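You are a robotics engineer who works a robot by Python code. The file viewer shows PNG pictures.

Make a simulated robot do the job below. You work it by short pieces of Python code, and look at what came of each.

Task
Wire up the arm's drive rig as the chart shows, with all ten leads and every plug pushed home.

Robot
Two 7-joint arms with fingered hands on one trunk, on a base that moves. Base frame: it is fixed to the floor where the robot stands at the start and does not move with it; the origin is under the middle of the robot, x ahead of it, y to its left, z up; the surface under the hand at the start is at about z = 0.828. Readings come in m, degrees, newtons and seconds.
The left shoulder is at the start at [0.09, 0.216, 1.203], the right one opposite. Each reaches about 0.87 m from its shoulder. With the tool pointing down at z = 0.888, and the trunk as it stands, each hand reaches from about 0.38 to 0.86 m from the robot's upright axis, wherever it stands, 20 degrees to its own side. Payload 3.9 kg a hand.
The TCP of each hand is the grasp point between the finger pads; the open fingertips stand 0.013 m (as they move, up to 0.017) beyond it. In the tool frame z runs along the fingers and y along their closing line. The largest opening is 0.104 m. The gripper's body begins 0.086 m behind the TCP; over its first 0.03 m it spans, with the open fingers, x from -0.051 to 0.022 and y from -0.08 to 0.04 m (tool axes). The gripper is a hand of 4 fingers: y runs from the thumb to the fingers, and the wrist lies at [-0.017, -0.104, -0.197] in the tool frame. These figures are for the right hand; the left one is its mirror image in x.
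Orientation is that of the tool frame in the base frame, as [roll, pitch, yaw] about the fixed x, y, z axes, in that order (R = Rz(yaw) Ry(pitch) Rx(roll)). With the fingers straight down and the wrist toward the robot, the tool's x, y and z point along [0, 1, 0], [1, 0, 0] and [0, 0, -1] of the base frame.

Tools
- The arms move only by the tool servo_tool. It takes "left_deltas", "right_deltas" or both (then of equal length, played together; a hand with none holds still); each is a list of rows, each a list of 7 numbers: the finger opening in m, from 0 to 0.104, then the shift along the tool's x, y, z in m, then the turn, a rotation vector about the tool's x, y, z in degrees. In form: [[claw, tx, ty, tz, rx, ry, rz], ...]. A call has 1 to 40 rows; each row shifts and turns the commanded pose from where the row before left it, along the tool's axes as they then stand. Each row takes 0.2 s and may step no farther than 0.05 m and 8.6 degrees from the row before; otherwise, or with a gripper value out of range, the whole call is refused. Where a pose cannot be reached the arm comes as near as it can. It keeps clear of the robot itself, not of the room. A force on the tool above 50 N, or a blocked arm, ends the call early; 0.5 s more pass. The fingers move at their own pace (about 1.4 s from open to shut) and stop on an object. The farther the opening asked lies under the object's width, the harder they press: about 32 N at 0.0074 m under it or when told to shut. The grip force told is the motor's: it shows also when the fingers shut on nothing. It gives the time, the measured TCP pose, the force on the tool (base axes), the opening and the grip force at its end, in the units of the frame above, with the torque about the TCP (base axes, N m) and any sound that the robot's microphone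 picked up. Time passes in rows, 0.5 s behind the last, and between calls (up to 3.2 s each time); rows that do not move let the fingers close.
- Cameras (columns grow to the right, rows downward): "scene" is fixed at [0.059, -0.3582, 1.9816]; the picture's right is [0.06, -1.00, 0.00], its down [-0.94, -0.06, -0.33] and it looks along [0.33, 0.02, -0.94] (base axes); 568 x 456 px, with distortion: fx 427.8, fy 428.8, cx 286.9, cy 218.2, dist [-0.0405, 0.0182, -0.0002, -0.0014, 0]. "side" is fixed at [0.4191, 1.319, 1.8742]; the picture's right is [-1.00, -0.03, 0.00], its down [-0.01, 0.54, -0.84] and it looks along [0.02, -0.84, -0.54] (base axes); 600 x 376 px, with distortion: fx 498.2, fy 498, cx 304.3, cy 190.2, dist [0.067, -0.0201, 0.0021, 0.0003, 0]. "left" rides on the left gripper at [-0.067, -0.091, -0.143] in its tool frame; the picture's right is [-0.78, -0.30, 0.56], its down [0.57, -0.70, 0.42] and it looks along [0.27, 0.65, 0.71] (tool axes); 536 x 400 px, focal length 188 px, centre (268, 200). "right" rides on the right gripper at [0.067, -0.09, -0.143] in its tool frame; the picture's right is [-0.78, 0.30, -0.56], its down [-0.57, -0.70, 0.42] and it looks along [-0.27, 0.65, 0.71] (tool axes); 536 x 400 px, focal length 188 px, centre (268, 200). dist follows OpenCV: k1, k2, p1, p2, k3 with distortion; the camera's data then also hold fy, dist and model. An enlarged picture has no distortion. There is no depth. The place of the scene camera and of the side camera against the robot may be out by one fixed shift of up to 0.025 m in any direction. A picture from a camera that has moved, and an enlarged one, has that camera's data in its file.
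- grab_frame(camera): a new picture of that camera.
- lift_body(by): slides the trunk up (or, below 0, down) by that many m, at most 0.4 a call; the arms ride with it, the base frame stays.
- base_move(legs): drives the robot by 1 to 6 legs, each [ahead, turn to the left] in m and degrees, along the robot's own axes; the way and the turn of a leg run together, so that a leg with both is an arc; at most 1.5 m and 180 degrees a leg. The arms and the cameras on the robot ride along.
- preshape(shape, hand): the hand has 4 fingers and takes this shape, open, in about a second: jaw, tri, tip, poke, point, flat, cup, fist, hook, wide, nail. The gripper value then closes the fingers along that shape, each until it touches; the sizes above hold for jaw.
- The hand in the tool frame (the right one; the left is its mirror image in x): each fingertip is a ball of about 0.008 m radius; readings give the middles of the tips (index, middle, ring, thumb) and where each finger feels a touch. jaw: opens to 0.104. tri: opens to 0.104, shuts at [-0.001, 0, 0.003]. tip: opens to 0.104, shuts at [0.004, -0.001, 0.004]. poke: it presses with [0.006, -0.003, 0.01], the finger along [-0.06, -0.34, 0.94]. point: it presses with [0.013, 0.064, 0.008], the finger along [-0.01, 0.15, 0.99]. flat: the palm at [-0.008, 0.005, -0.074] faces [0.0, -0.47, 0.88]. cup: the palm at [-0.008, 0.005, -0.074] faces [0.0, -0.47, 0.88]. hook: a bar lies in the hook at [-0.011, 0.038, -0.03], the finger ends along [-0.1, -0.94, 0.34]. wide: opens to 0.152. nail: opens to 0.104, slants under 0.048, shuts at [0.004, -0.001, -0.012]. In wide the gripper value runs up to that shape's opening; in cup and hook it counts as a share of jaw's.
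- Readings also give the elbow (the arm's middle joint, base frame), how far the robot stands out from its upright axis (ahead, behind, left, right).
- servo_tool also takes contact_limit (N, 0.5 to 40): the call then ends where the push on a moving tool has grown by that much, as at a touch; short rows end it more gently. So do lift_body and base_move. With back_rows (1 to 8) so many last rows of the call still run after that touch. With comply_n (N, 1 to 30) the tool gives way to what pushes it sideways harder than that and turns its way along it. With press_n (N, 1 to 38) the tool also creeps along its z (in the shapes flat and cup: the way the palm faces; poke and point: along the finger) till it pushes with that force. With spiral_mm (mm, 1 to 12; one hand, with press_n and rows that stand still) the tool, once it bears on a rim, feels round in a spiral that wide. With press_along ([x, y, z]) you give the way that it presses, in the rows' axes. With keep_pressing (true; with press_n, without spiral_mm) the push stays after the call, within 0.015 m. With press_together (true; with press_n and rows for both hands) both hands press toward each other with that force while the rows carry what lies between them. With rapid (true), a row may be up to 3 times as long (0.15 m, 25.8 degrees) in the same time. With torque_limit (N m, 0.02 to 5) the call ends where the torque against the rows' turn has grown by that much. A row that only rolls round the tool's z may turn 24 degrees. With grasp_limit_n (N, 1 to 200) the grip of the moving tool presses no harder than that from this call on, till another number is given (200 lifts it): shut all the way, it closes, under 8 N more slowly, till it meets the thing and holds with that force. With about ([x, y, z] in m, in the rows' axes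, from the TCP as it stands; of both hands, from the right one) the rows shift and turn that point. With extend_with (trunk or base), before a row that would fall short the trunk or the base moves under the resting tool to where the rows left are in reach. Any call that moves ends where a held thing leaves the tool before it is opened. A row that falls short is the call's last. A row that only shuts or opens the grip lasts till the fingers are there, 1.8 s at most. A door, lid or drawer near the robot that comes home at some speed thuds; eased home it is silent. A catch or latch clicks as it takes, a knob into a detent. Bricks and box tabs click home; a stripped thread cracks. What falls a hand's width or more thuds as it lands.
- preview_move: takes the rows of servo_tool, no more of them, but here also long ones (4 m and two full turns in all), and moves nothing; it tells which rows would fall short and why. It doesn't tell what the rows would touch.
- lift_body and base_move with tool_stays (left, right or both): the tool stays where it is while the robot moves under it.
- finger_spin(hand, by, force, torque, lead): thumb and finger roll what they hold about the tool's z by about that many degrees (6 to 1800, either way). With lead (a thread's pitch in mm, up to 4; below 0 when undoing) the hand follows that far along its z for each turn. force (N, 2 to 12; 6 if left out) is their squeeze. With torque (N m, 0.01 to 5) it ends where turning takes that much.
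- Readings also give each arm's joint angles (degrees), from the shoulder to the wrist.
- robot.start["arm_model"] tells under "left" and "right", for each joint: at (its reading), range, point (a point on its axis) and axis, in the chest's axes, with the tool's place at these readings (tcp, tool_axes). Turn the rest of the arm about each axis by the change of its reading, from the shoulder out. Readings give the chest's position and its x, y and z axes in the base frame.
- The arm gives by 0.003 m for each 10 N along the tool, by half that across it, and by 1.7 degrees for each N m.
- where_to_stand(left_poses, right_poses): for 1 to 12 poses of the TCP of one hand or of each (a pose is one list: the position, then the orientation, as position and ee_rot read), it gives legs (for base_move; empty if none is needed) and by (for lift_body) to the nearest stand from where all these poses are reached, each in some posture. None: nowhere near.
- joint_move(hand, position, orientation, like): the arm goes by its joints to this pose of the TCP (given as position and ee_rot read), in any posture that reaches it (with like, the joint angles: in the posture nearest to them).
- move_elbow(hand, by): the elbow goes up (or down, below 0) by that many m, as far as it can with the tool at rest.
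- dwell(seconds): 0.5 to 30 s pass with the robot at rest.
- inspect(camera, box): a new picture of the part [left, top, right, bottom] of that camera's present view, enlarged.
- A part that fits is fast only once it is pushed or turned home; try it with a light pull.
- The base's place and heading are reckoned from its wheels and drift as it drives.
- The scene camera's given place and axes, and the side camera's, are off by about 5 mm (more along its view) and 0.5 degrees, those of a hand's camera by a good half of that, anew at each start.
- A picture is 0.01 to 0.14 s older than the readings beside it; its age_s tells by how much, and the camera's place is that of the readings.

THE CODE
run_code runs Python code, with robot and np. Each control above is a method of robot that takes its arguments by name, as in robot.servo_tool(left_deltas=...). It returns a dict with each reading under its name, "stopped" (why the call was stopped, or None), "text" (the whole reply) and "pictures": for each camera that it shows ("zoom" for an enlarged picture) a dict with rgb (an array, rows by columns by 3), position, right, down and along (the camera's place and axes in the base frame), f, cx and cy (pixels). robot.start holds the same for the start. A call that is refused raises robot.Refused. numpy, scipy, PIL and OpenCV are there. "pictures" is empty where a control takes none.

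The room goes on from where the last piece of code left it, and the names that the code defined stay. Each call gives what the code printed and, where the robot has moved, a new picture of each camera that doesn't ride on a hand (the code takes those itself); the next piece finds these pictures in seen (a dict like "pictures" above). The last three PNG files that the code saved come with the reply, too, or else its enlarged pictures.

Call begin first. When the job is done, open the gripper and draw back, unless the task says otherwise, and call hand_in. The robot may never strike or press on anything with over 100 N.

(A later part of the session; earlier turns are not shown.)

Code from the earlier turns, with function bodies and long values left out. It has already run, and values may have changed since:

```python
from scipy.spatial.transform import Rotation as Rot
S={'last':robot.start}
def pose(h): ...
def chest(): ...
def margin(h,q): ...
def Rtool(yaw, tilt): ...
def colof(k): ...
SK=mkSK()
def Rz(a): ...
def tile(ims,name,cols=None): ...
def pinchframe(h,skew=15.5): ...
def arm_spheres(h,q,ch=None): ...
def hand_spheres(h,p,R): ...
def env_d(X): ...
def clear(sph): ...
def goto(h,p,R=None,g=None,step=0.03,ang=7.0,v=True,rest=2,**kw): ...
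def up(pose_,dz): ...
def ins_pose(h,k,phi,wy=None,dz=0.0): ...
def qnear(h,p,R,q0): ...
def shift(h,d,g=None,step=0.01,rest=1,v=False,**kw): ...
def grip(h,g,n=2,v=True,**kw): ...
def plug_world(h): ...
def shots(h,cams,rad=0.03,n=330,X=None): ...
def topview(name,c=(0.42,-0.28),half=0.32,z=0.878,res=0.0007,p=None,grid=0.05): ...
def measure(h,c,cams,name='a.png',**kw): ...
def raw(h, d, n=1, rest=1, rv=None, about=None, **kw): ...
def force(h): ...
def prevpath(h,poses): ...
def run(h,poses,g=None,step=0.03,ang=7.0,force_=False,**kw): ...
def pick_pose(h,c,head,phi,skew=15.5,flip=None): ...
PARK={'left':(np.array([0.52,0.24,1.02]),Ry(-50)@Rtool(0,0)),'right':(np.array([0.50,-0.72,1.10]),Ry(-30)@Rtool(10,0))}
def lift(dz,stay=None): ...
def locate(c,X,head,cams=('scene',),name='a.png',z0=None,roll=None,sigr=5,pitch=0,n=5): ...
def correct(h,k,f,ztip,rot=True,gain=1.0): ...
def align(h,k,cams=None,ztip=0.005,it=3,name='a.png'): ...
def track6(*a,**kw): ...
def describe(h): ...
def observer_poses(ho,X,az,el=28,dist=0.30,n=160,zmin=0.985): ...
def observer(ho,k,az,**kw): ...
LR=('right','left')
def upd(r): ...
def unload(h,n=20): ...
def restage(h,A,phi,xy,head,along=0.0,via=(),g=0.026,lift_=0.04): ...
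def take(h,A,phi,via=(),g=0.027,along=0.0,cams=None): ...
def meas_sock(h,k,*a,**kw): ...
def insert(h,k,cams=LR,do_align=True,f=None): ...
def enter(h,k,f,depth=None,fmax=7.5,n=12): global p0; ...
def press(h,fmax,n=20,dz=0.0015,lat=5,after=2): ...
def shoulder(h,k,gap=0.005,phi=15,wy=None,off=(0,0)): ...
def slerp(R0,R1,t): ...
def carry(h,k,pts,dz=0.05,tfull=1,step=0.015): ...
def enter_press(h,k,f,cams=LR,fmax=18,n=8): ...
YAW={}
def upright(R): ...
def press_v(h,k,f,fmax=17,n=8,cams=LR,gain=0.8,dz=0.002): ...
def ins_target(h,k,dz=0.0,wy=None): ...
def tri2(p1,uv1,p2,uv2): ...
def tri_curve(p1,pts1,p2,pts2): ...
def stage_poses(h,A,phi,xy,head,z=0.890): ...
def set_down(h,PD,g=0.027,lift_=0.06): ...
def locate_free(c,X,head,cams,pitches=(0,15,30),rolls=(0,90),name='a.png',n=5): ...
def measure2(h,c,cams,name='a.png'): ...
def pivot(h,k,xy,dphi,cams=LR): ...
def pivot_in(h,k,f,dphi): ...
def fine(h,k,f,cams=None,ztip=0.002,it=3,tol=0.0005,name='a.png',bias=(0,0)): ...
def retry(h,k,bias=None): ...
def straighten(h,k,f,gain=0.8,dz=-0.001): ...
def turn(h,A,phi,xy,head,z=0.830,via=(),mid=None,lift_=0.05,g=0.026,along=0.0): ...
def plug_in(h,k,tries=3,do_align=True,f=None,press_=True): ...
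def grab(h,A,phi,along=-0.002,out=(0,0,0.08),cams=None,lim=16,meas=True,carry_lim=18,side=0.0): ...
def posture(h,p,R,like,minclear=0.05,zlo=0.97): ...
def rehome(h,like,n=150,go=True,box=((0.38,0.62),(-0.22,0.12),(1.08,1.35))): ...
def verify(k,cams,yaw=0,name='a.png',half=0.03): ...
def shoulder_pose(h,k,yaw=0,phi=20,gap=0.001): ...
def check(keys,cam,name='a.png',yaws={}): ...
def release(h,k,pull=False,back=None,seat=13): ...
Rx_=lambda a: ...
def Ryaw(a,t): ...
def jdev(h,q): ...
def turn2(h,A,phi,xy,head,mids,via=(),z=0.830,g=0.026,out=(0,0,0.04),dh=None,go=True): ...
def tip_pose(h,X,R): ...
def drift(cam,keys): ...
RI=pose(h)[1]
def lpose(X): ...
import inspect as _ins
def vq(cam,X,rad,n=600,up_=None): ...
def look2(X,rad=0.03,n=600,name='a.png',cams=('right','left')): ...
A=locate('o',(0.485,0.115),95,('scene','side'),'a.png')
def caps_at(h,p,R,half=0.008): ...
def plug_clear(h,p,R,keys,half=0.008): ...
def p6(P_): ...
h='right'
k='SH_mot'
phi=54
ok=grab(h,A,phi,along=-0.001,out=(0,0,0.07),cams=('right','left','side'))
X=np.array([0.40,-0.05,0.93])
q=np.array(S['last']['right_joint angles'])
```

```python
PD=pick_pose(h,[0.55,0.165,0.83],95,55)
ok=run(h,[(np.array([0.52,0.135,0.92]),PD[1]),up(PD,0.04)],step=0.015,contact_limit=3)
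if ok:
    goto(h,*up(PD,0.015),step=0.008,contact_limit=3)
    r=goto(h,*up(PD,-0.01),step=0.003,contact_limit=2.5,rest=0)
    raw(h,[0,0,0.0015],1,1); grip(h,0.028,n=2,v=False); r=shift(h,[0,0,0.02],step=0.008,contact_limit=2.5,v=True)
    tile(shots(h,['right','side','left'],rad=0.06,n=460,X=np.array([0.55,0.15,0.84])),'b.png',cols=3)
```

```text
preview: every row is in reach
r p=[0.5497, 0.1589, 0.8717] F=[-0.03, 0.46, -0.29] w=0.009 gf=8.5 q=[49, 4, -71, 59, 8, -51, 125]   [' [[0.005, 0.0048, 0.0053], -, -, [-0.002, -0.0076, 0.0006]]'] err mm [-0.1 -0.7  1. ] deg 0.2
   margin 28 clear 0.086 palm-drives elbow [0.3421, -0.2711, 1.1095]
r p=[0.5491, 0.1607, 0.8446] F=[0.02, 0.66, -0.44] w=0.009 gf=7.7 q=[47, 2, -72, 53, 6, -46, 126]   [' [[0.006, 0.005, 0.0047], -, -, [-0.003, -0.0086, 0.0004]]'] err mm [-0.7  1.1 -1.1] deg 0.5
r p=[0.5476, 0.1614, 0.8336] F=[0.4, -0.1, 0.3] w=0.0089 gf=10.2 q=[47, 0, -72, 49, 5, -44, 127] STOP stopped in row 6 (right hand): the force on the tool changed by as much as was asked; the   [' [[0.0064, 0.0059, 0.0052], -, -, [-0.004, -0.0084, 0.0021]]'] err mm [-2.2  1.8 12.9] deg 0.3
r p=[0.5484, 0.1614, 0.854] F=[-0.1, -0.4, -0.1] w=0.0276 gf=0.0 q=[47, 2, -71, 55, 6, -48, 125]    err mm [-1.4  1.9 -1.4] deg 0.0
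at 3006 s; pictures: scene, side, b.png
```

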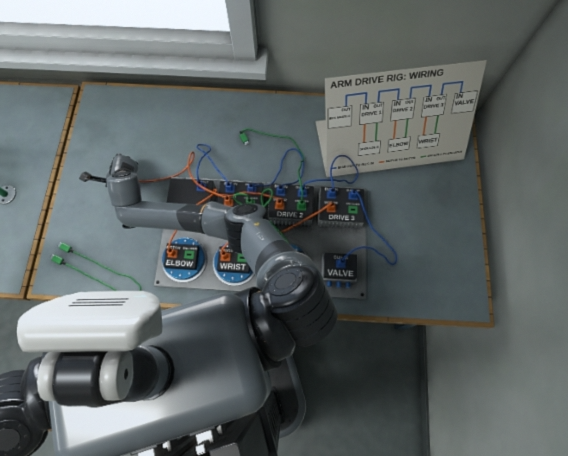

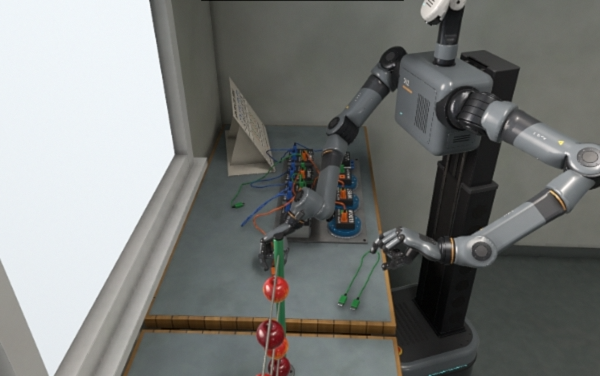

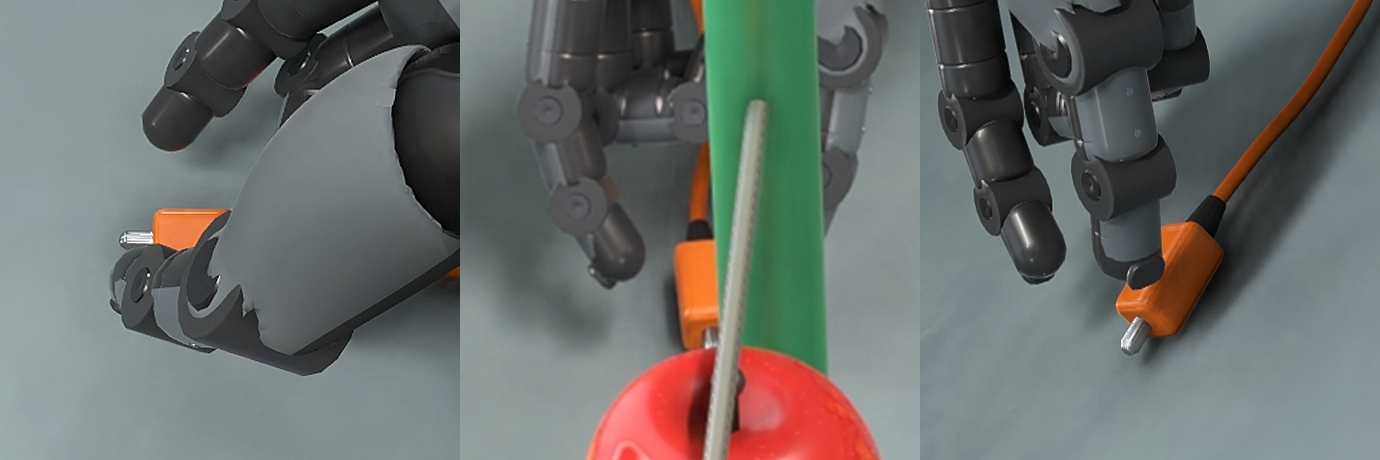

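```python
A=locate('o',(0.549,0.157),95,('right','left'),'b.png'); A['col']='o'
phi=48
pk=pick_pose(h,[*A['c'][:2],0.83],A['head'],phi); print(pk[0])
q1,e=qnear(h,*pk,np.array(S['last']['right_joint angles'])); print(np.round(q1),e,margin(h,q1),clear(arm_spheres(h,q1)))
```

```text
roll 0 score 103; -> o [0.55   0.1559 0.8266] head 100.8 pitch 1.5 bank 2.0 roll 0 ['right', 'left'] off [ 0.1 -0.6  0.3 -0.4]
[0.5504 0.1504 0.8301]
[ 40.   3. -63.  53.   1. -35. 118.] 1.793944790440172e-16 25.829202433009677 (np.float64(0.03371413616551424), 'wrist-drives')
at 3006 s; pictures: b.png
```

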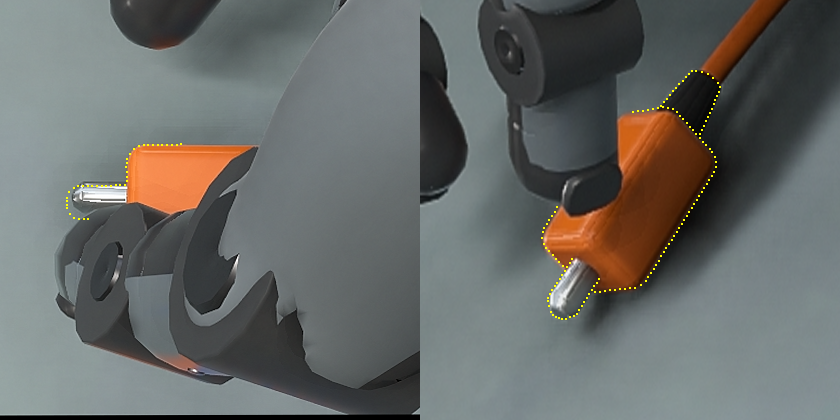

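```python
grip(h,0.026,n=1,v=False)
ok=grab(h,A,phi,along=-0.003,out=(0,0,0.07),cams=('right','left')); print(ok)
```

```text
hand camera sees plug shifted by [ 0.6 -0.2 -0. ] score 49
settled err mm [-1.5 -0.  -0.6]
r p=[0.5512, 0.1468, 0.8308] F=[0.2, -0.8, 0.9] w=0.0266 gf=0.1 q=[43, 6, -71, 54, 3, -34, 126] STOP stopped in row 13 (right hand): the force on the tool changed by as much as was asked; the  [' [[0.0035, 0.021, 0.0122], -, -, -]'] err mm [-0.2 -0.5  6.7] deg 0.3
tips [0.8303 0.8322]
[0.0091, 0.0095, 0.0031] [-0.0017, -0.015, 0.002]
r p=[0.5504, 0.1461, 0.8982] F=[-0.5, -1.0, -1.0] w=0.0103 gf=7.4 q=[45, 13, -68, 70, 9, -45, 121]   [' [[0.0047, 0.0054, 0.0036], -, -, [-0.0001, -0.0089, 0.0028]]'] err mm [-1.6  1.1 -0.5] deg 0.0
phi 46.5 slew -5.8 pinch [-3.3 -0.6  2.3] | axis [-0.286  0.958 -0.032] width [-0.94  -0.287 -0.184] tip [0.5418 0.1785 0.8949]
True
at 3021 s; pictures: scene, side, a.png
```

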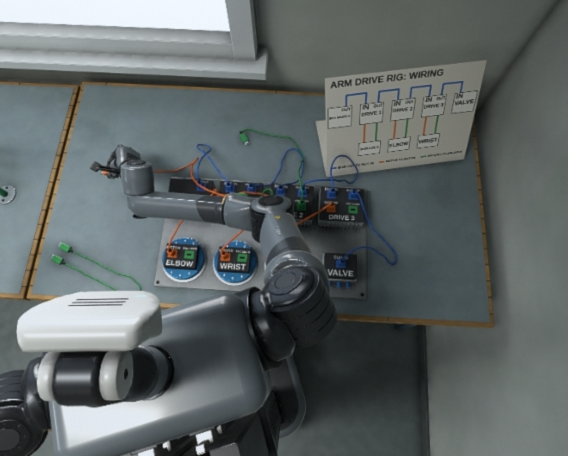

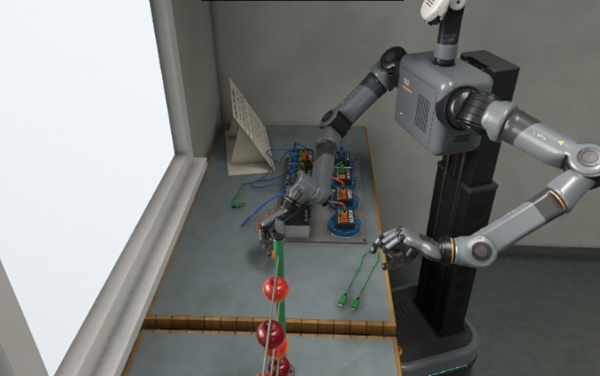

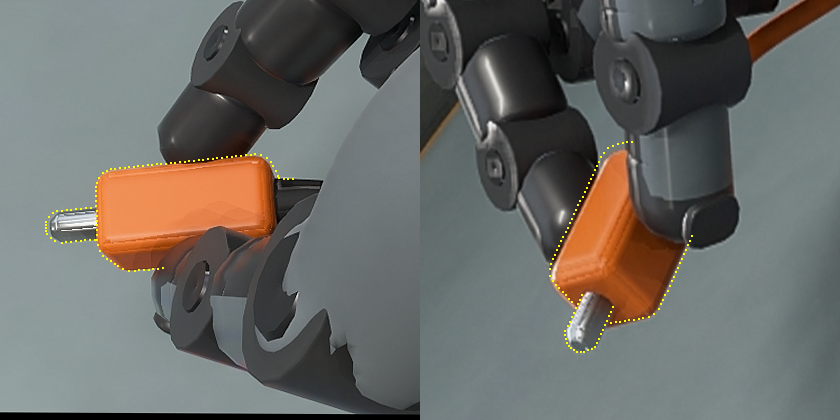

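```python
p,R=pose(h); ax=R@pinchframe(h)[1][:,1]; 
Rup=Rot.from_rotvec(np.radians(20)*np.array([np.sin(np.radians(100)),-np.cos(np.radians(100)),0])).as_matrix()@R
print('plug axis after', (Rup@R.T@plug_world(h)[1])[:,0])
ok=run(h,[(np.array([0.53,0.12,0.97]),R),(np.array([0.50,0.06,1.08]),Rup)],step=0.02)
if ok:
    lift(0.12); print(force(h))
    r=upd(robot.base_move(legs=[[0,-20],[-0.12,0]])); print(r['stopped'],chest(),pose(h)[0],force(h))
    tile(shots(h,['right','side','scene'],rad=0.22,n=460,X=np.array([0.47,-0.15,1.07])),'b.png',cols=3)
```

```text
plug axis after [-0.2772  0.9095  0.3098]
preview: every row is in reach
r p=[0.4977, 0.0586, 1.0804] F=[0.02, -0.48, 0.02] w=0.0095 gf=8.6 q=[31, 36, -54, 118, 11, -52, 125]   [' [[0.0043, 0.0049, 0.0045], -, -, [-0.0007, -0.0091, 0.0036]]'] err mm [-2.3 -1.4  0.4] deg 0.4
   margin 26 clear 0.160 upper-motors elbow [0.3425, -0.4569, 1.1045]
chest z 1.417 L [0.269, 0.3788, 1.199] R [0.4988, 0.0579, 1.1992] None
[-0.32 -0.34  0.1 ]
None (array([-0.1233, -0.193 ,  1.416 ]), array([[ 0.9999,  0.0122,  0.0001],
       [-0.0122,  0.9999,  0.0003],
       [-0.0001, -0.0003,  1.    ]])) [ 0.4347 -0.1247  1.2007] [-0.32 -0.34  0.1 ]
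at 3031 s; pictures: scene, side, b.png
```

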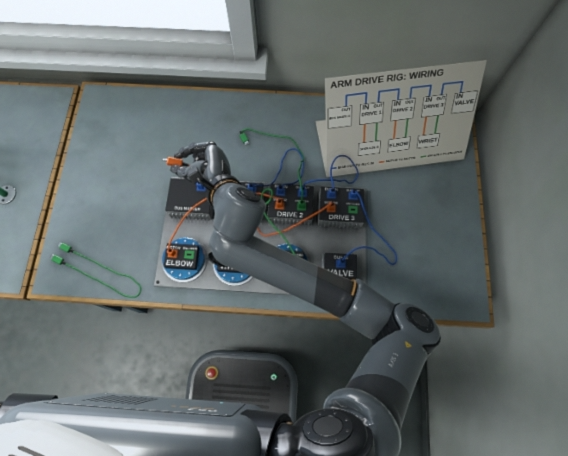

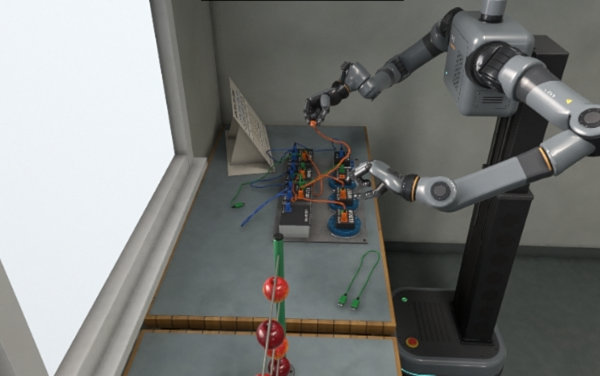

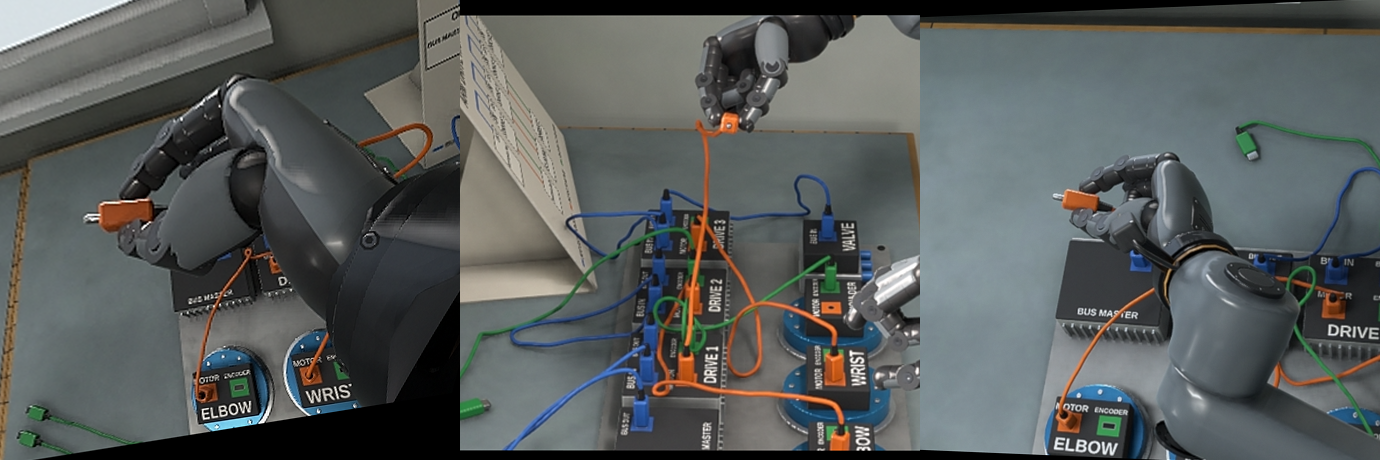

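```python
YAW['SH_mot']=-30
f=measure(h,'o',('right','side','scene'),None,n=10,jr=6)
tile(shots(h,['right','side','scene'],rad=0.25,n=460,X=np.array([0.42,-0.2,1.07])),'b.png',cols=3)
I=ins_target(h,k,0.05); print(I[0],np.round(I[1],2))
p,R=pose(h); print(np.degrees(Rot.from_matrix(I[1]@R.T).as_rotvec()))
prevpath(h,[(np.array([0.42,-0.2,1.2]),slerp(R,I[1],0.5)),(np.array([0.36,-0.30,1.12]),I[1]),I,ins_target(h,k,0)])
```

```text
phi 53.3 slew -8.8 pinch [-2.6 -3.   1.6] | axis [-0.01   0.91   0.414] width [-0.978  0.077 -0.192] tip [ 0.4333 -0.0937  1.2119]
[ 0.3199 -0.3245  0.9508] [[-0.22  0.68  0.7 ]
 [ 0.66  0.64 -0.4 ]
 [-0.72  0.37 -0.59]]
[-106.6274  -47.2668   29.6854]
preview: every row is in reach
at 3034 s; pictures: scene, side, b.png
```

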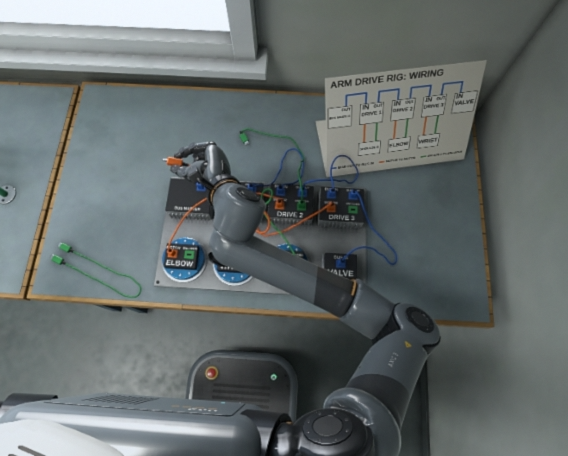

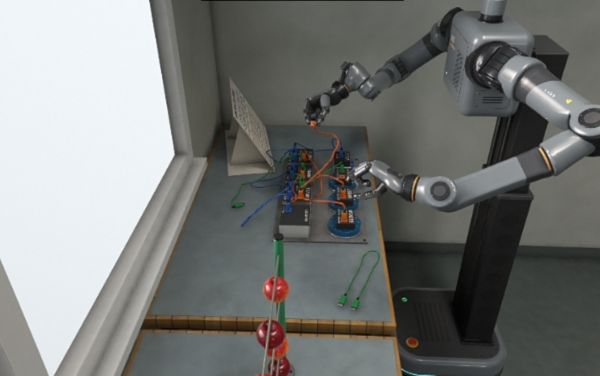

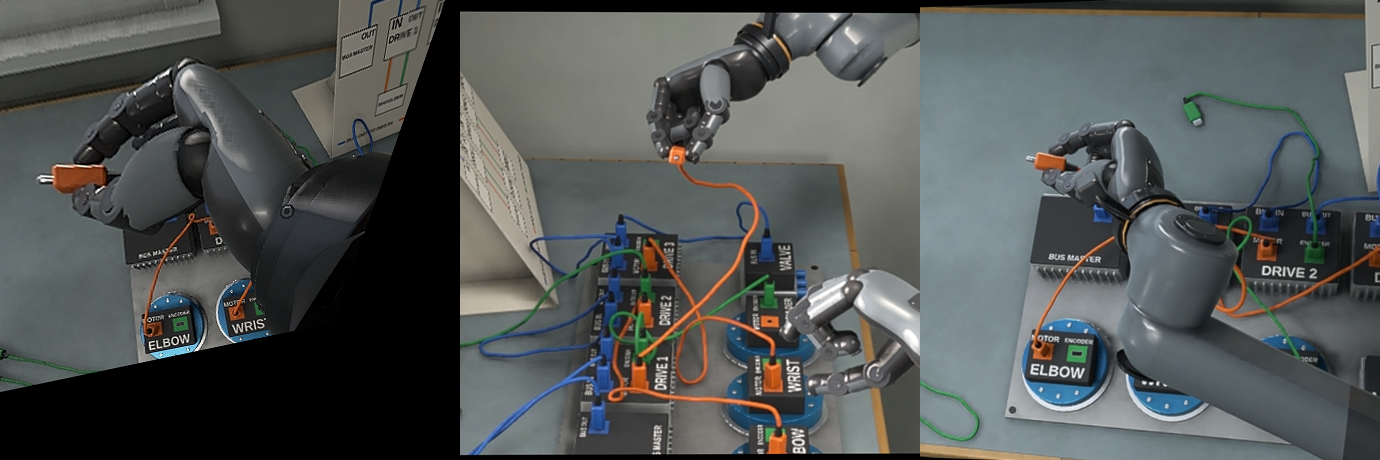

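```python
p,R=pose(h); I=ins_target(h,k,0.12)
ok=run(h,[(np.array([0.40,-0.22,1.22]),slerp(R,I[1],0.45)),(np.array([0.34,-0.31,1.16]),slerp(R,I[1],0.95)),(I[0]+[-0.01,0,0.03],I[1])],step=0.02,ang=6)
f=measure(h,'o',('right','side'),'a.png',n=10,jr=8,sigr=12)
tile(shots(h,['right','side','scene'],rad=0.2,n=460,X=np.array([0.38,-0.28,1.0])),'b.png',cols=3)
```

```text
preview: every row is in reach
r p=[0.309, -0.3216, 1.051] F=[0.46, 0.06, -0.5] w=0.0105 gf=7.9 q=[38, 57, -103, 121, -48, -82, 72]   [' [[0.0059, 0.0045, 0.0038], -, -, [-0.0001, -0.0091, 0.0037]]'] err mm [-0.9  2.9  0.2] deg 0.4
   margin 23 clear 0.192 cam-motors elbow [0.0972, -0.6326, 1.2851]
phi 51.5 slew -6.3 pinch [-4.1 -1.8  0.5] | axis [ 0.051  0.02  -0.998] width [-0.388 -0.921 -0.039] tip [ 0.3116 -0.322   1.0167]
at 3041 s; pictures: scene, side, a.png, b.png
```

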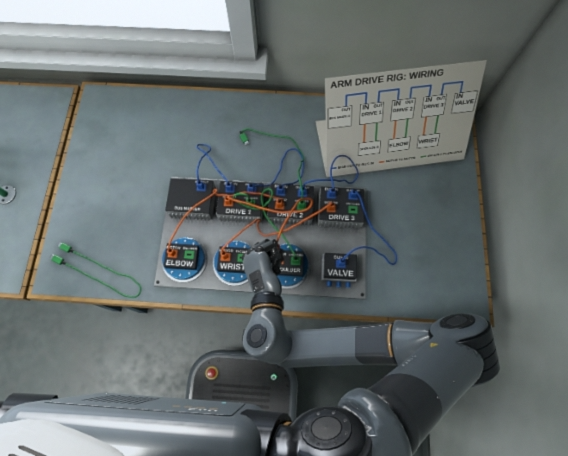

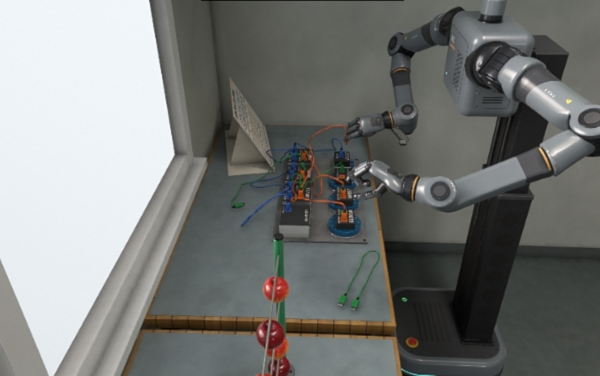

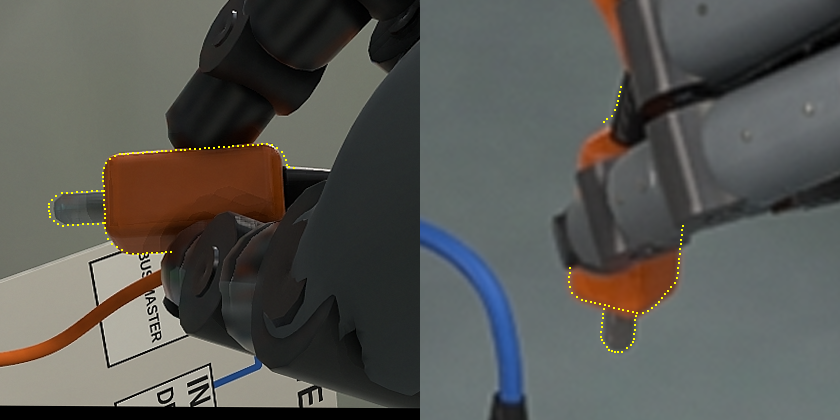

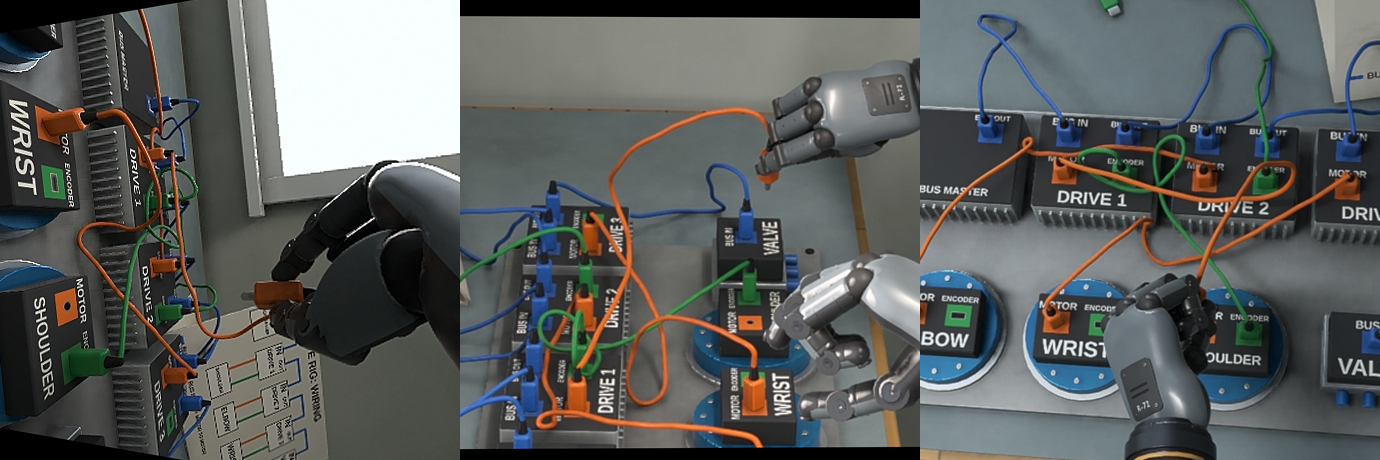

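```python
I=ins_target(h,k,0.035); print(plug_clear(h,*ins_target(h,k),['SH_enc','WR_mot']))
ok=run(h,[I],step=0.015,contact_limit=3)
o=observer_poses('left',SK[k]+[0,0,0.012],100,el=32); print([(np.round(a[1],3),np.round(a[3])) for a in o[:3]])
tile(shots(h,['right','side','scene'],rad=0.16,n=460,X=np.array([0.38,-0.33,0.93])),'b.png',cols=3)
```

```text
(np.float64(0.015), 't1', 'SH_enc')
preview: every row is in reach
r p=[0.3211, -0.3245, 0.939] F=[-0.02, 0.2, 0.04] w=0.0105 gf=8.1 q=[33, 42, -103, 97, -44, -83, 80]   [' [[0.006, 0.005, 0.0042], -, -, [0.0005, -0.009, 0.0035]]'] err mm [0.7 1.4 1.6] deg 0.0
   margin 32 clear 0.097 palm-motors elbow [0.0981, -0.5817, 1.2296]
[(array([ 0.412, -0.192,  1.019]), array([ 23.,  44., -65.,  88.,  24.,  26.,  28.])), (array([ 0.415, -0.188,  1.019]), array([ 21.,  43., -64.,  88.,  27.,  27.,  29.])), (array([ 0.403, -0.204,  1.03 ]), array([ 25.,  44., -68.,  86.,  20.,  32.,  31.]))]
at 3046 s; pictures: scene, side, b.png
```

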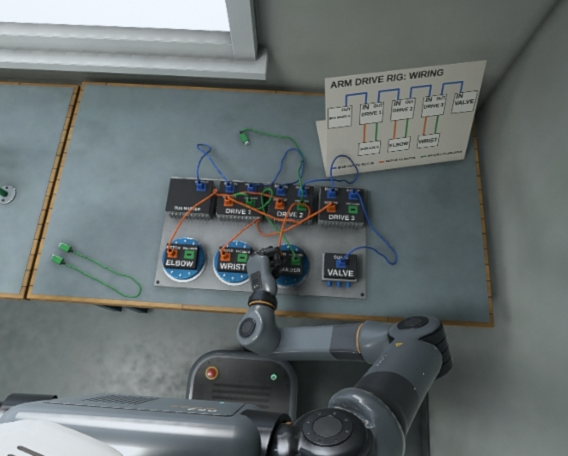

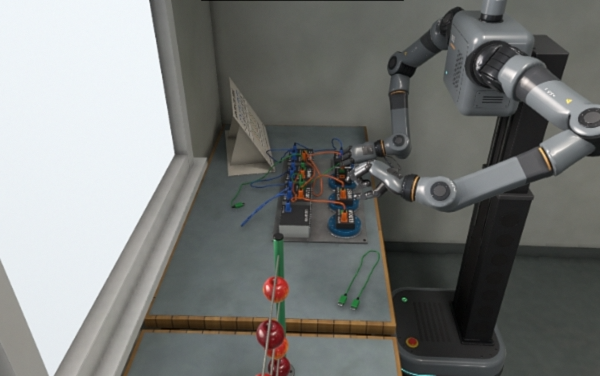

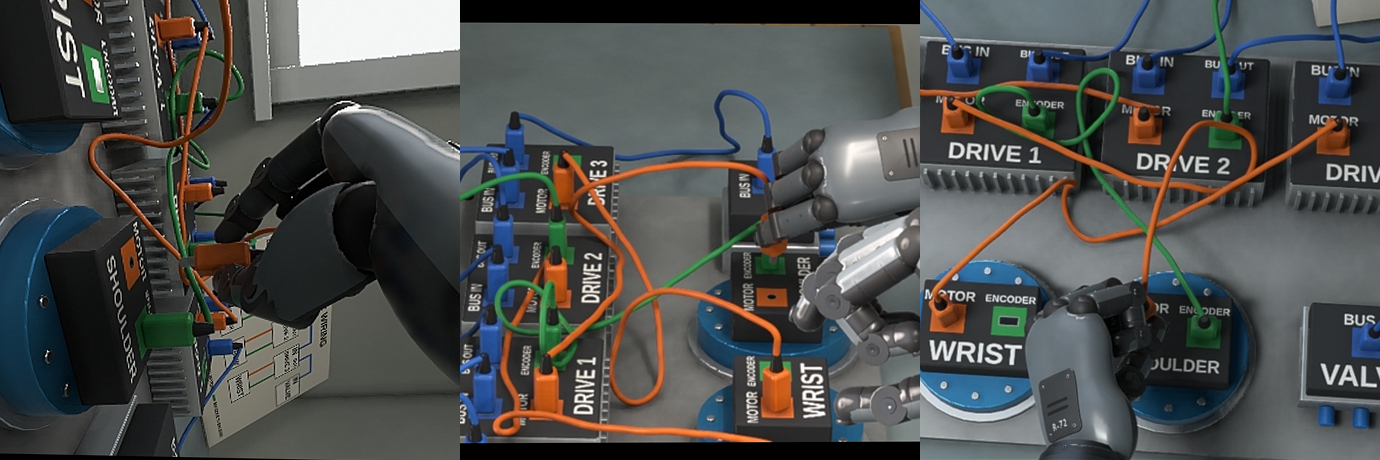

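```python
o=observer_poses('left',SK[k]+[0,0,0.012],96,el=33,zmin=0.99); _,po,Ro,qo=o[0]; print(po,np.round(qo))
p,R=pose('left')
ok=run('left',[(np.array([0.42,0.02,1.17]),slerp(R,Ro,0.6)),(po+[0,0.04,0.06],Ro),(po,Ro)],step=0.03)
if ok:
    f=align(h,k,LR,it=3,name='a.png'); print(force(h))
```

```text
[ 0.4244 -0.1984  1.0241] [ 29.  45. -69.  87.  20.  25.  27.]
preview: every row is in reach
l p=[0.4263, -0.1989, 1.0219] F=[0.06, -0.11, -0.2] w=0.0308 gf=0.0 q=[26, 42, -64, 84, 11, 25, 32]    err mm [ 1.9 -0.5 -2.2] deg 0.4
   margin 59 clear 0.153 fore-motors elbow [0.0902, 0.1901, 1.2195]
phi 51.7 slew -6.4 pinch [-3.6 -1.6  1. ]  | tip [-1.  -4.2 10.1] tilt [-0.2  0. ] yaw err -32.9 gap 20.1 sc 96 
phi 53.5 slew -6.3 pinch [-4.6 -2.5  1.9]  | tip [-1.4  0.9  4.8] tilt [-1.4  1.5] yaw err -33.6 gap 14.8 sc 98 
phi 53.2 slew -6.5 pinch [-5.2 -0.6  1.2]  | tip [-0.   0.3  4.9] tilt [-0.1 -0.6] yaw err -34.8 gap 14.9 sc 98 
[ 0.12 -0.12 -0.09]
at 3055 s; pictures: scene, side, a.png
```

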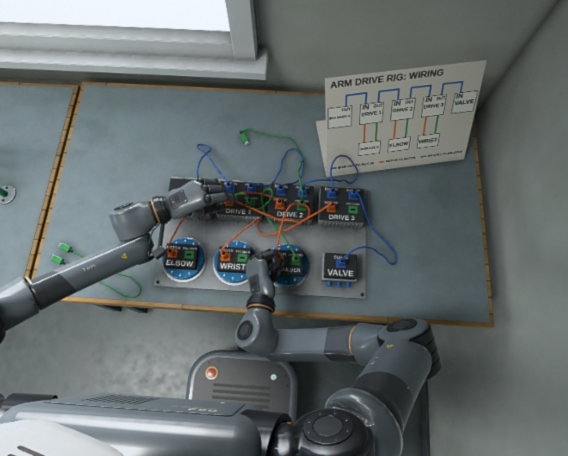

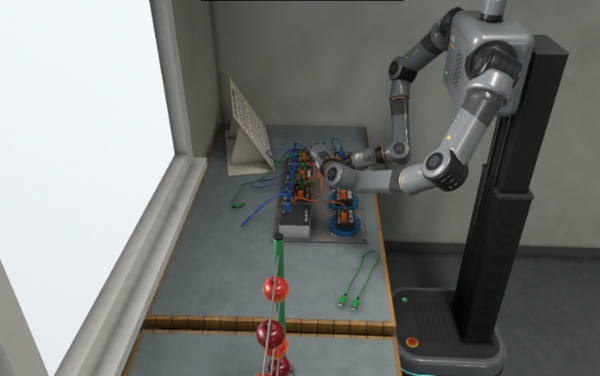

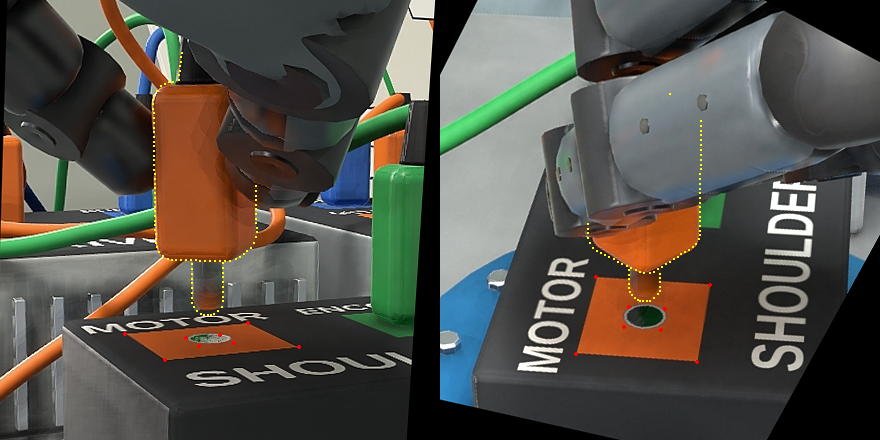

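```python
f=fine(h,k,f,LR,it=4)
f,ok=plug_in(h,k,do_align=False,f=f); print(ok,force(h))
```

```text
phi 51.7 slew -5.8 pinch [-3.6 -2.2  0.5]  | tip [0.4 0.2 2. ] tilt [ 1.5 -1.2] yaw err -32.5 gap 12.0 sc 86 
enter 0.7:-0.6(0,-0)t-2 -0.2:-0.1(-0,-1)t-2 -1.9:1.5(0,-0)t-2 -2.6:2.5(-0,0)t-3 -3.9:4.0(-1,1)t-3 -4.8:5.5(-1,2)t-3
phi 47.1 slew -5.5 pinch [-2.  -0.7  0.5]  | tip [ 1.3 -0.2 -3.5] tilt [ 5.1 -3.9] yaw err -30.2 gap 6.4 sc 56 
straighten F [0.37 1.18 6.39]
phi 51.5 slew -8.2 pinch [-4.1 -0.7  2. ]  | tip [ 0.1  0.3 -4.6] tilt [-3.6  0.5] yaw err -29.5 gap 5.3 sc 62 
  d [-1.5  0.2 -2. ] F [0.9 1.5 8.3] phi 49.5 slew -8.6 pinch [-1.7 -2.5  2.6]  | tip [-0.3  0.4 -5.3] tilt [-2.7 -1.1] yaw err -29.4 gap 4.7 sc 53 
  d [-1.  -0.4 -2. ] F [ 0.9  1.6 10.4] phi 45.7 slew -7.0 pinch [-2.  -1.   2.2]  | tip [ 0.8 -0.2 -5.6] tilt [ 1.4 -2.8] yaw err -30.3 gap 4.3 sc 46 
   SOUND 3064.4 ['heard: snap']
  d [ 0.6 -1.1 -2. ] F [1.  2.2 9.2] phi 49.9 slew -6.1 pinch [-3.2 -1.8  0.2]  | tip [-2.1  0.8 -9.8] tilt [-1.   0.9] yaw err -28.0 gap 0.2 sc 28 
True [0.66 1.09 8.83]
at 3065 s; pictures: scene, side, a.png, b.png
```

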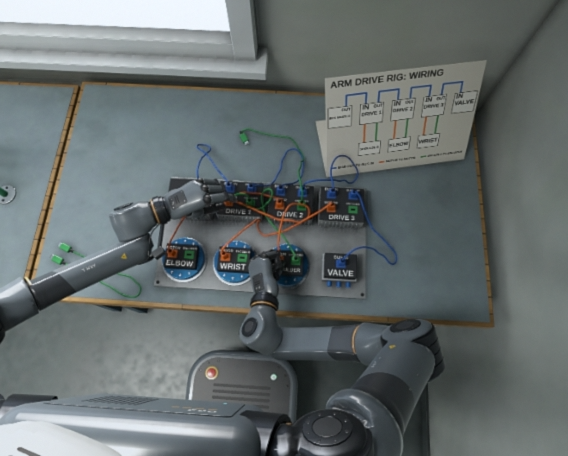

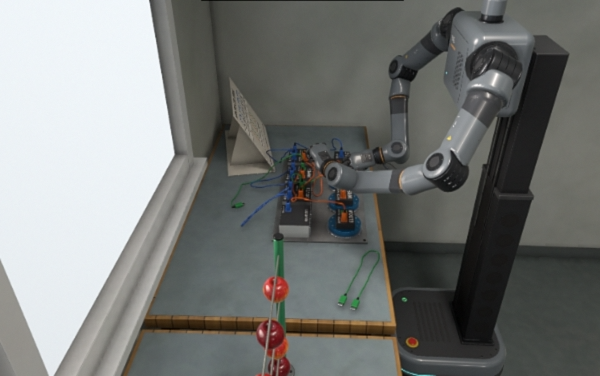

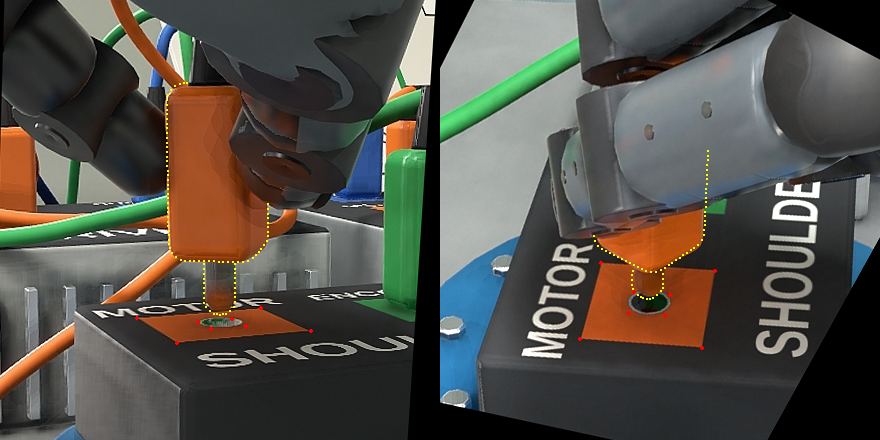

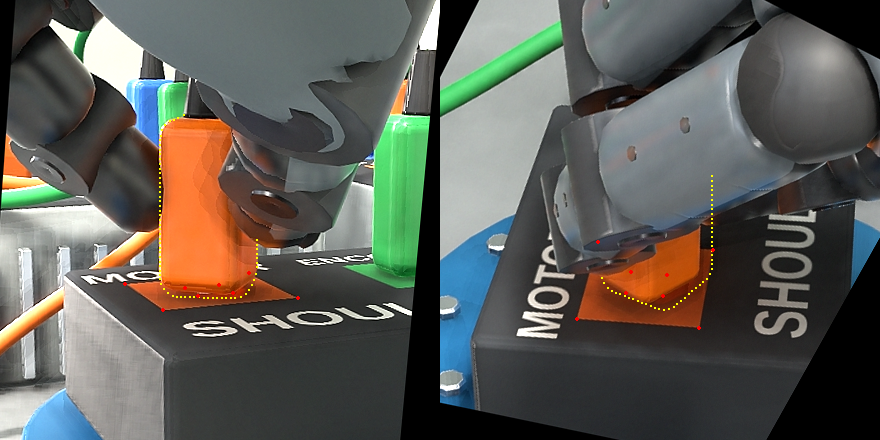

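```python
print(release(h,k,seat=14,back=np.array([0.0,-0.02,0.07])))
print(check(['SH_mot','SH_enc','WR_mot'],'right','a.png',yaws={'SH_mot':-30,'WR_mot':40}))
p,R=pose('left'); run('left',[(p+[0,0.06,0.04],R),(p+[0.0,0.25,0.02],R)])
print(check(['EL_mot','WR_mot'],'left','b.png',yaws={'EL_mot':-25,'WR_mot':40}))
```

```text
press -1.1:10(1,1) -1.9:14(0,0)
done: 17 None
True
SH_mot ['right'] offset mm [-0.8 -0.2  0. ] tilt [-0.3  0.8] score 56
SH_enc ['right'] offset mm [-0.3  0.6  0.2] tilt [0.2 0.2] score 73
WR_mot ['right'] offset mm [-0.3  0.3  0.7] tilt [ 0.6 -0. ] score 56
{'SH_mot': np.float64(0.004337365458476072), 'SH_enc': np.float64(0.15292459960726534), 'WR_mot': np.float64(0.6765891088039849)}
preview: every row is in reach
l p=[0.4279, 0.0524, 1.0434] F=[0.08, 0.47, 0.02] w=0.0308 gf=0.0 q=[25, 65, -67, 73, 13, 57, 42]    err mm [2.1 1.  1.7] deg 0.0
   margin 58 clear 0.187 fore-pole elbow [0.062, 0.2723, 1.3026]
EL_mot ['left'] offset mm [-0.2  0.1  0.9] tilt [1.1 0.8] score 57
WR_mot ['left'] offset mm [1.  0.2 0.8] tilt [-2.5 -1.9] score 49
{'EL_mot': np.float64(0.867898986575813), 'WR_mot': np.float64(0.8273467123312145)}
at 3081 s; pictures: scene, side, a.png, b.png
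```

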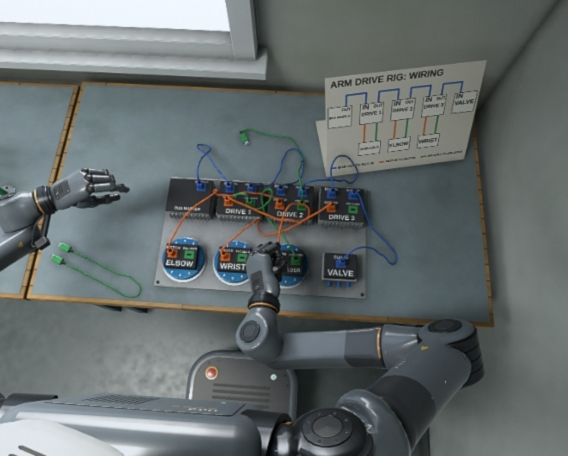

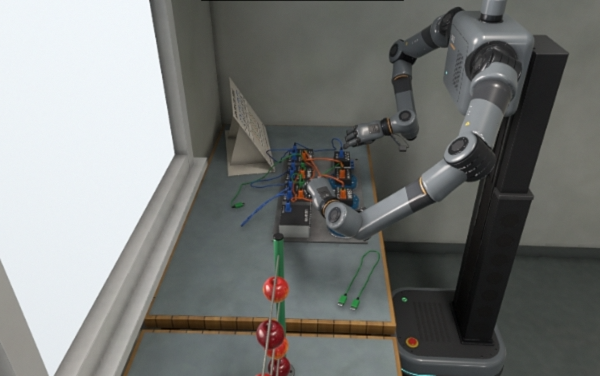

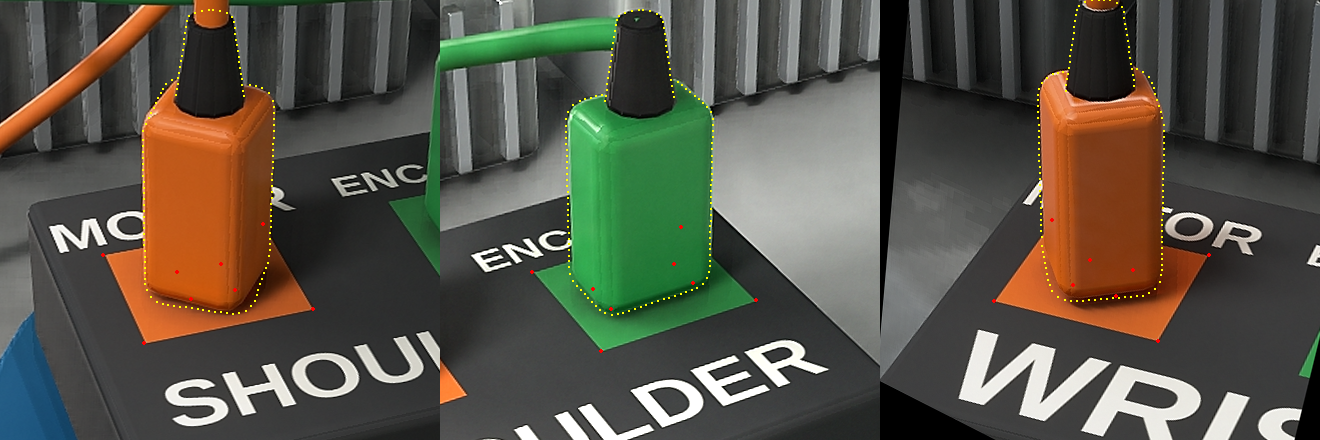

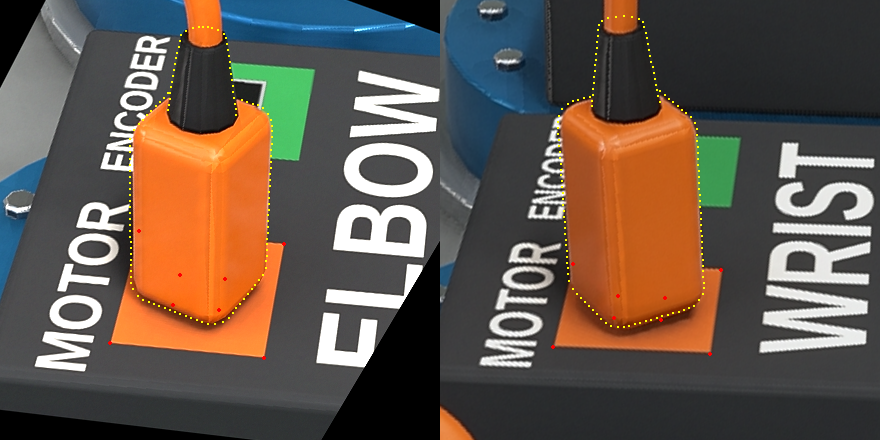

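```python
def plug_clear(h,p,R,keys,half=0.008,allv=False):
    out=[]
    for a,b,r,n in caps_at(h,p,R,half):
        P=a+np.linspace(0,1,16)[:,None]*(b-a)
        for k_ in keys:
            Q=(P-SK[k_])@Rz(np.radians(YAW.get(k_,0))); w=(0.007,0.007) if colof(k_)=='o' else (0.006,0.010)
            d=np.linalg.norm(np.maximum(np.maximum(np.array([-w[0],-w[1],0])+0.001-Q,Q-np.array([w[0],w[1],0.03])+0.001),0),axis=1).min()-r-0.001
            d2=np.linalg.norm(np.maximum(np.maximum(np.array([0,0,0.03])-Q,Q-np.array([0,0,0.040])),0),axis=1).min()-r-0.0035
            out+= [(round(float(d),4),n,k_),(round(float(d2),4),n,k_+' boot')]
    out.sort(); return out[:3] if allv else out[0]
for k_,nb in (('WR_enc',['WR_mot','SH_mot']),('EL_enc',['EL_mot','WR_mot'])):
  for h_ in ('right','left'):
    for phi_ in (40,47,55,62):
        P_=ins_pose(h_,k_,phi_,dz=0.003)
        print(k_,h_,phi_,plug_clear(h_,*P_,nb,half=0.010,allv=True),'cam',np.round(hand_spheres(h_,*P_)[1][0],3))
```

```text
WR_enc right 40 [(-0.0003, 'i2', 'WR_mot'), (0.0019, 'i1', 'WR_mot'), (0.0039, 'i2', 'WR_mot boot')] cam [ 0.163 -0.302  0.953]
WR_enc right 47 [(0.0007, 'i2', 'WR_mot'), (0.0029, 'i1', 'WR_mot'), (0.005, 'i2', 'WR_mot boot')] cam [ 0.157 -0.302  0.933]
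WR_enc right 55 [(0.0019, 'i2', 'WR_mot'), (0.004, 'i1', 'WR_mot'), (0.006, 'i2', 'WR_mot boot')] cam [ 0.154 -0.302  0.91 ]
WR_enc right 62 [(0.0027, 'i2', 'WR_mot'), (0.0047, 'i1', 'WR_mot'), (0.0069, 'i2', 'WR_mot boot')] cam [ 0.153 -0.302  0.889]
WR_enc left 40 [(-0.0001, 't2', 'WR_mot'), (0.0023, 't1', 'WR_mot'), (0.0036, 't2', 'WR_mot boot')] cam [ 0.165 -0.157  0.953]
WR_enc left 47 [(0.0009, 't2', 'WR_mot'), (0.003, 't1', 'WR_mot'), (0.0046, 't2', 'WR_mot boot')] cam [ 0.159 -0.157  0.933]
WR_enc left 55 [(0.0019, 't2', 'WR_mot'), (0.0036, 't1', 'WR_mot'), (0.0058, 't2', 'WR_mot boot')] cam [ 0.155 -0.157  0.91 ]
WR_enc left 62 [(0.0026, 't2', 'WR_mot'), (0.0041, 't1', 'WR_mot'), (0.0068, 't2', 'WR_mot boot')] cam [ 0.155 -0.157  0.889]
EL_enc right 40 [(0.0008, 'i2', 'EL_mot'), (0.0031, 'i1', 'EL_mot'), (0.0039, 'i2', 'EL_mot boot')] cam [ 0.165 -0.162  0.953]
EL_enc right 47 [(0.0012, 'i2', 'EL_mot'), (0.0036, 'i1', 'EL_mot'), (0.005, 'i2', 'EL_mot boot')] cam [ 0.159 -0.162  0.933]
EL_enc right 55 [(0.0017, 'i2', 'EL_mot'), (0.0042, 'i1', 'EL_mot'), (0.006, 'i2', 'EL_mot boot')] cam [ 0.155 -0.162  0.91 ]
EL_enc right 62 [(0.0023, 'i2', 'EL_mot'), (0.0047, 'i1', 'EL_mot'), (0.0069, 'i2', 'EL_mot boot')] cam [ 0.155 -0.162  0.889]
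EL_enc left 40 [(-0.0006, 't2', 'EL_mot'), (0.0021, 't1', 'EL_mot'), (0.0036, 't2', 'EL_mot boot')] cam [ 0.166 -0.017  0.953]
EL_enc left 47 [(-0.0, 't2', 'EL_mot'), (0.0027, 't1', 'EL_mot'), (0.0046, 't2', 'EL_mot boot')] cam [ 0.161 -0.017  0.933]
EL_enc left 55 [(0.0006, 't2', 'EL_mot'), (0.0033, 't1', 'EL_mot'), (0.0058, 't2', 'EL_mot boot')] cam [ 0.157 -0.017  0.91 ]
EL_enc left 62 [(0.0011, 't2', 'EL_mot'), (0.0038, 't1', 'EL_mot'), (0.0068, 't2', 'EL_mot boot')] cam [ 0.157 -0.017  0.889]
at 3081 s; pictures: none, as the robot has not moved
```

```python
p,R=pose('left'); run('left',[(p+[0,0.03,0.1],R),(np.array([0.33,0.25,1.22]),slerp(R,PARK['left'][1],0.6))])
p,R=pose('right'); RN=Rtool(20,0)@Rot.from_euler('x',20,degrees=True).as_matrix(); print(np.round(RN,2))
run('right',[(p+[0.02,-0.02,0.1],R),(np.array([0.42,-0.36,1.22]),slerp(R,RI,0.9))])
A=locate('g',(0.343,0.268),65,('scene','side'),'a.png'); A['col']='g'
B=locate('g',(0.300,0.280),65,('scene','side'),'b.png'); B['col']='g'
topview('c.png',c=(0.38,0.0),half=0.4,z=0.825,res=0.001)
```

```text
preview: every row is in reach
l p=[0.3293, 0.25, 1.2185] F=[-0.23, 0.02, 0.25] w=0.0308 gf=0.1 q=[0, 126, -60, 122, 79, 64, 10]    err mm [-0.7  0.  -1.5] deg 0.3
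   margin 21 clear 0.215 palm-pole elbow [-0.0311, 0.2799, 1.5662]
[[-0.34  0.88 -0.32]
 [ 0.94  0.32 -0.12]
 [ 0.   -0.34 -0.94]]
preview: every row is in reach
r p=[0.4209, -0.3605, 1.2202] F=[0.06, 0.2, 0.24] w=0.0277 gf=0.1 q=[55, 93, -82, 128, -32, -15, 70]    err mm [ 0.9 -0.5  0.2] deg 0.6
   margin 16 clear 0.193 upper-rwall elbow [0.0377, -0.6964, 1.4559]
  roll 0 score 144;  roll 90 score 87; -> g [0.3385 0.2697 0.824 ] head 67.9 pitch 0.2 bank -3.0 roll 0 ['scene', 'side'] off [ 0.1 -0.   0.1  0.1]
  roll 0 score 146;  roll 90 score 84; -> g [0.3032 0.2841 0.8241] head 67.9 pitch 0.4 bank -2.3 roll 0 ['scene', 'side'] off [ 0.1  0.  -0.   0.1]
at 3087 s; pictures: scene, side, a.png, b.png, c.png
```

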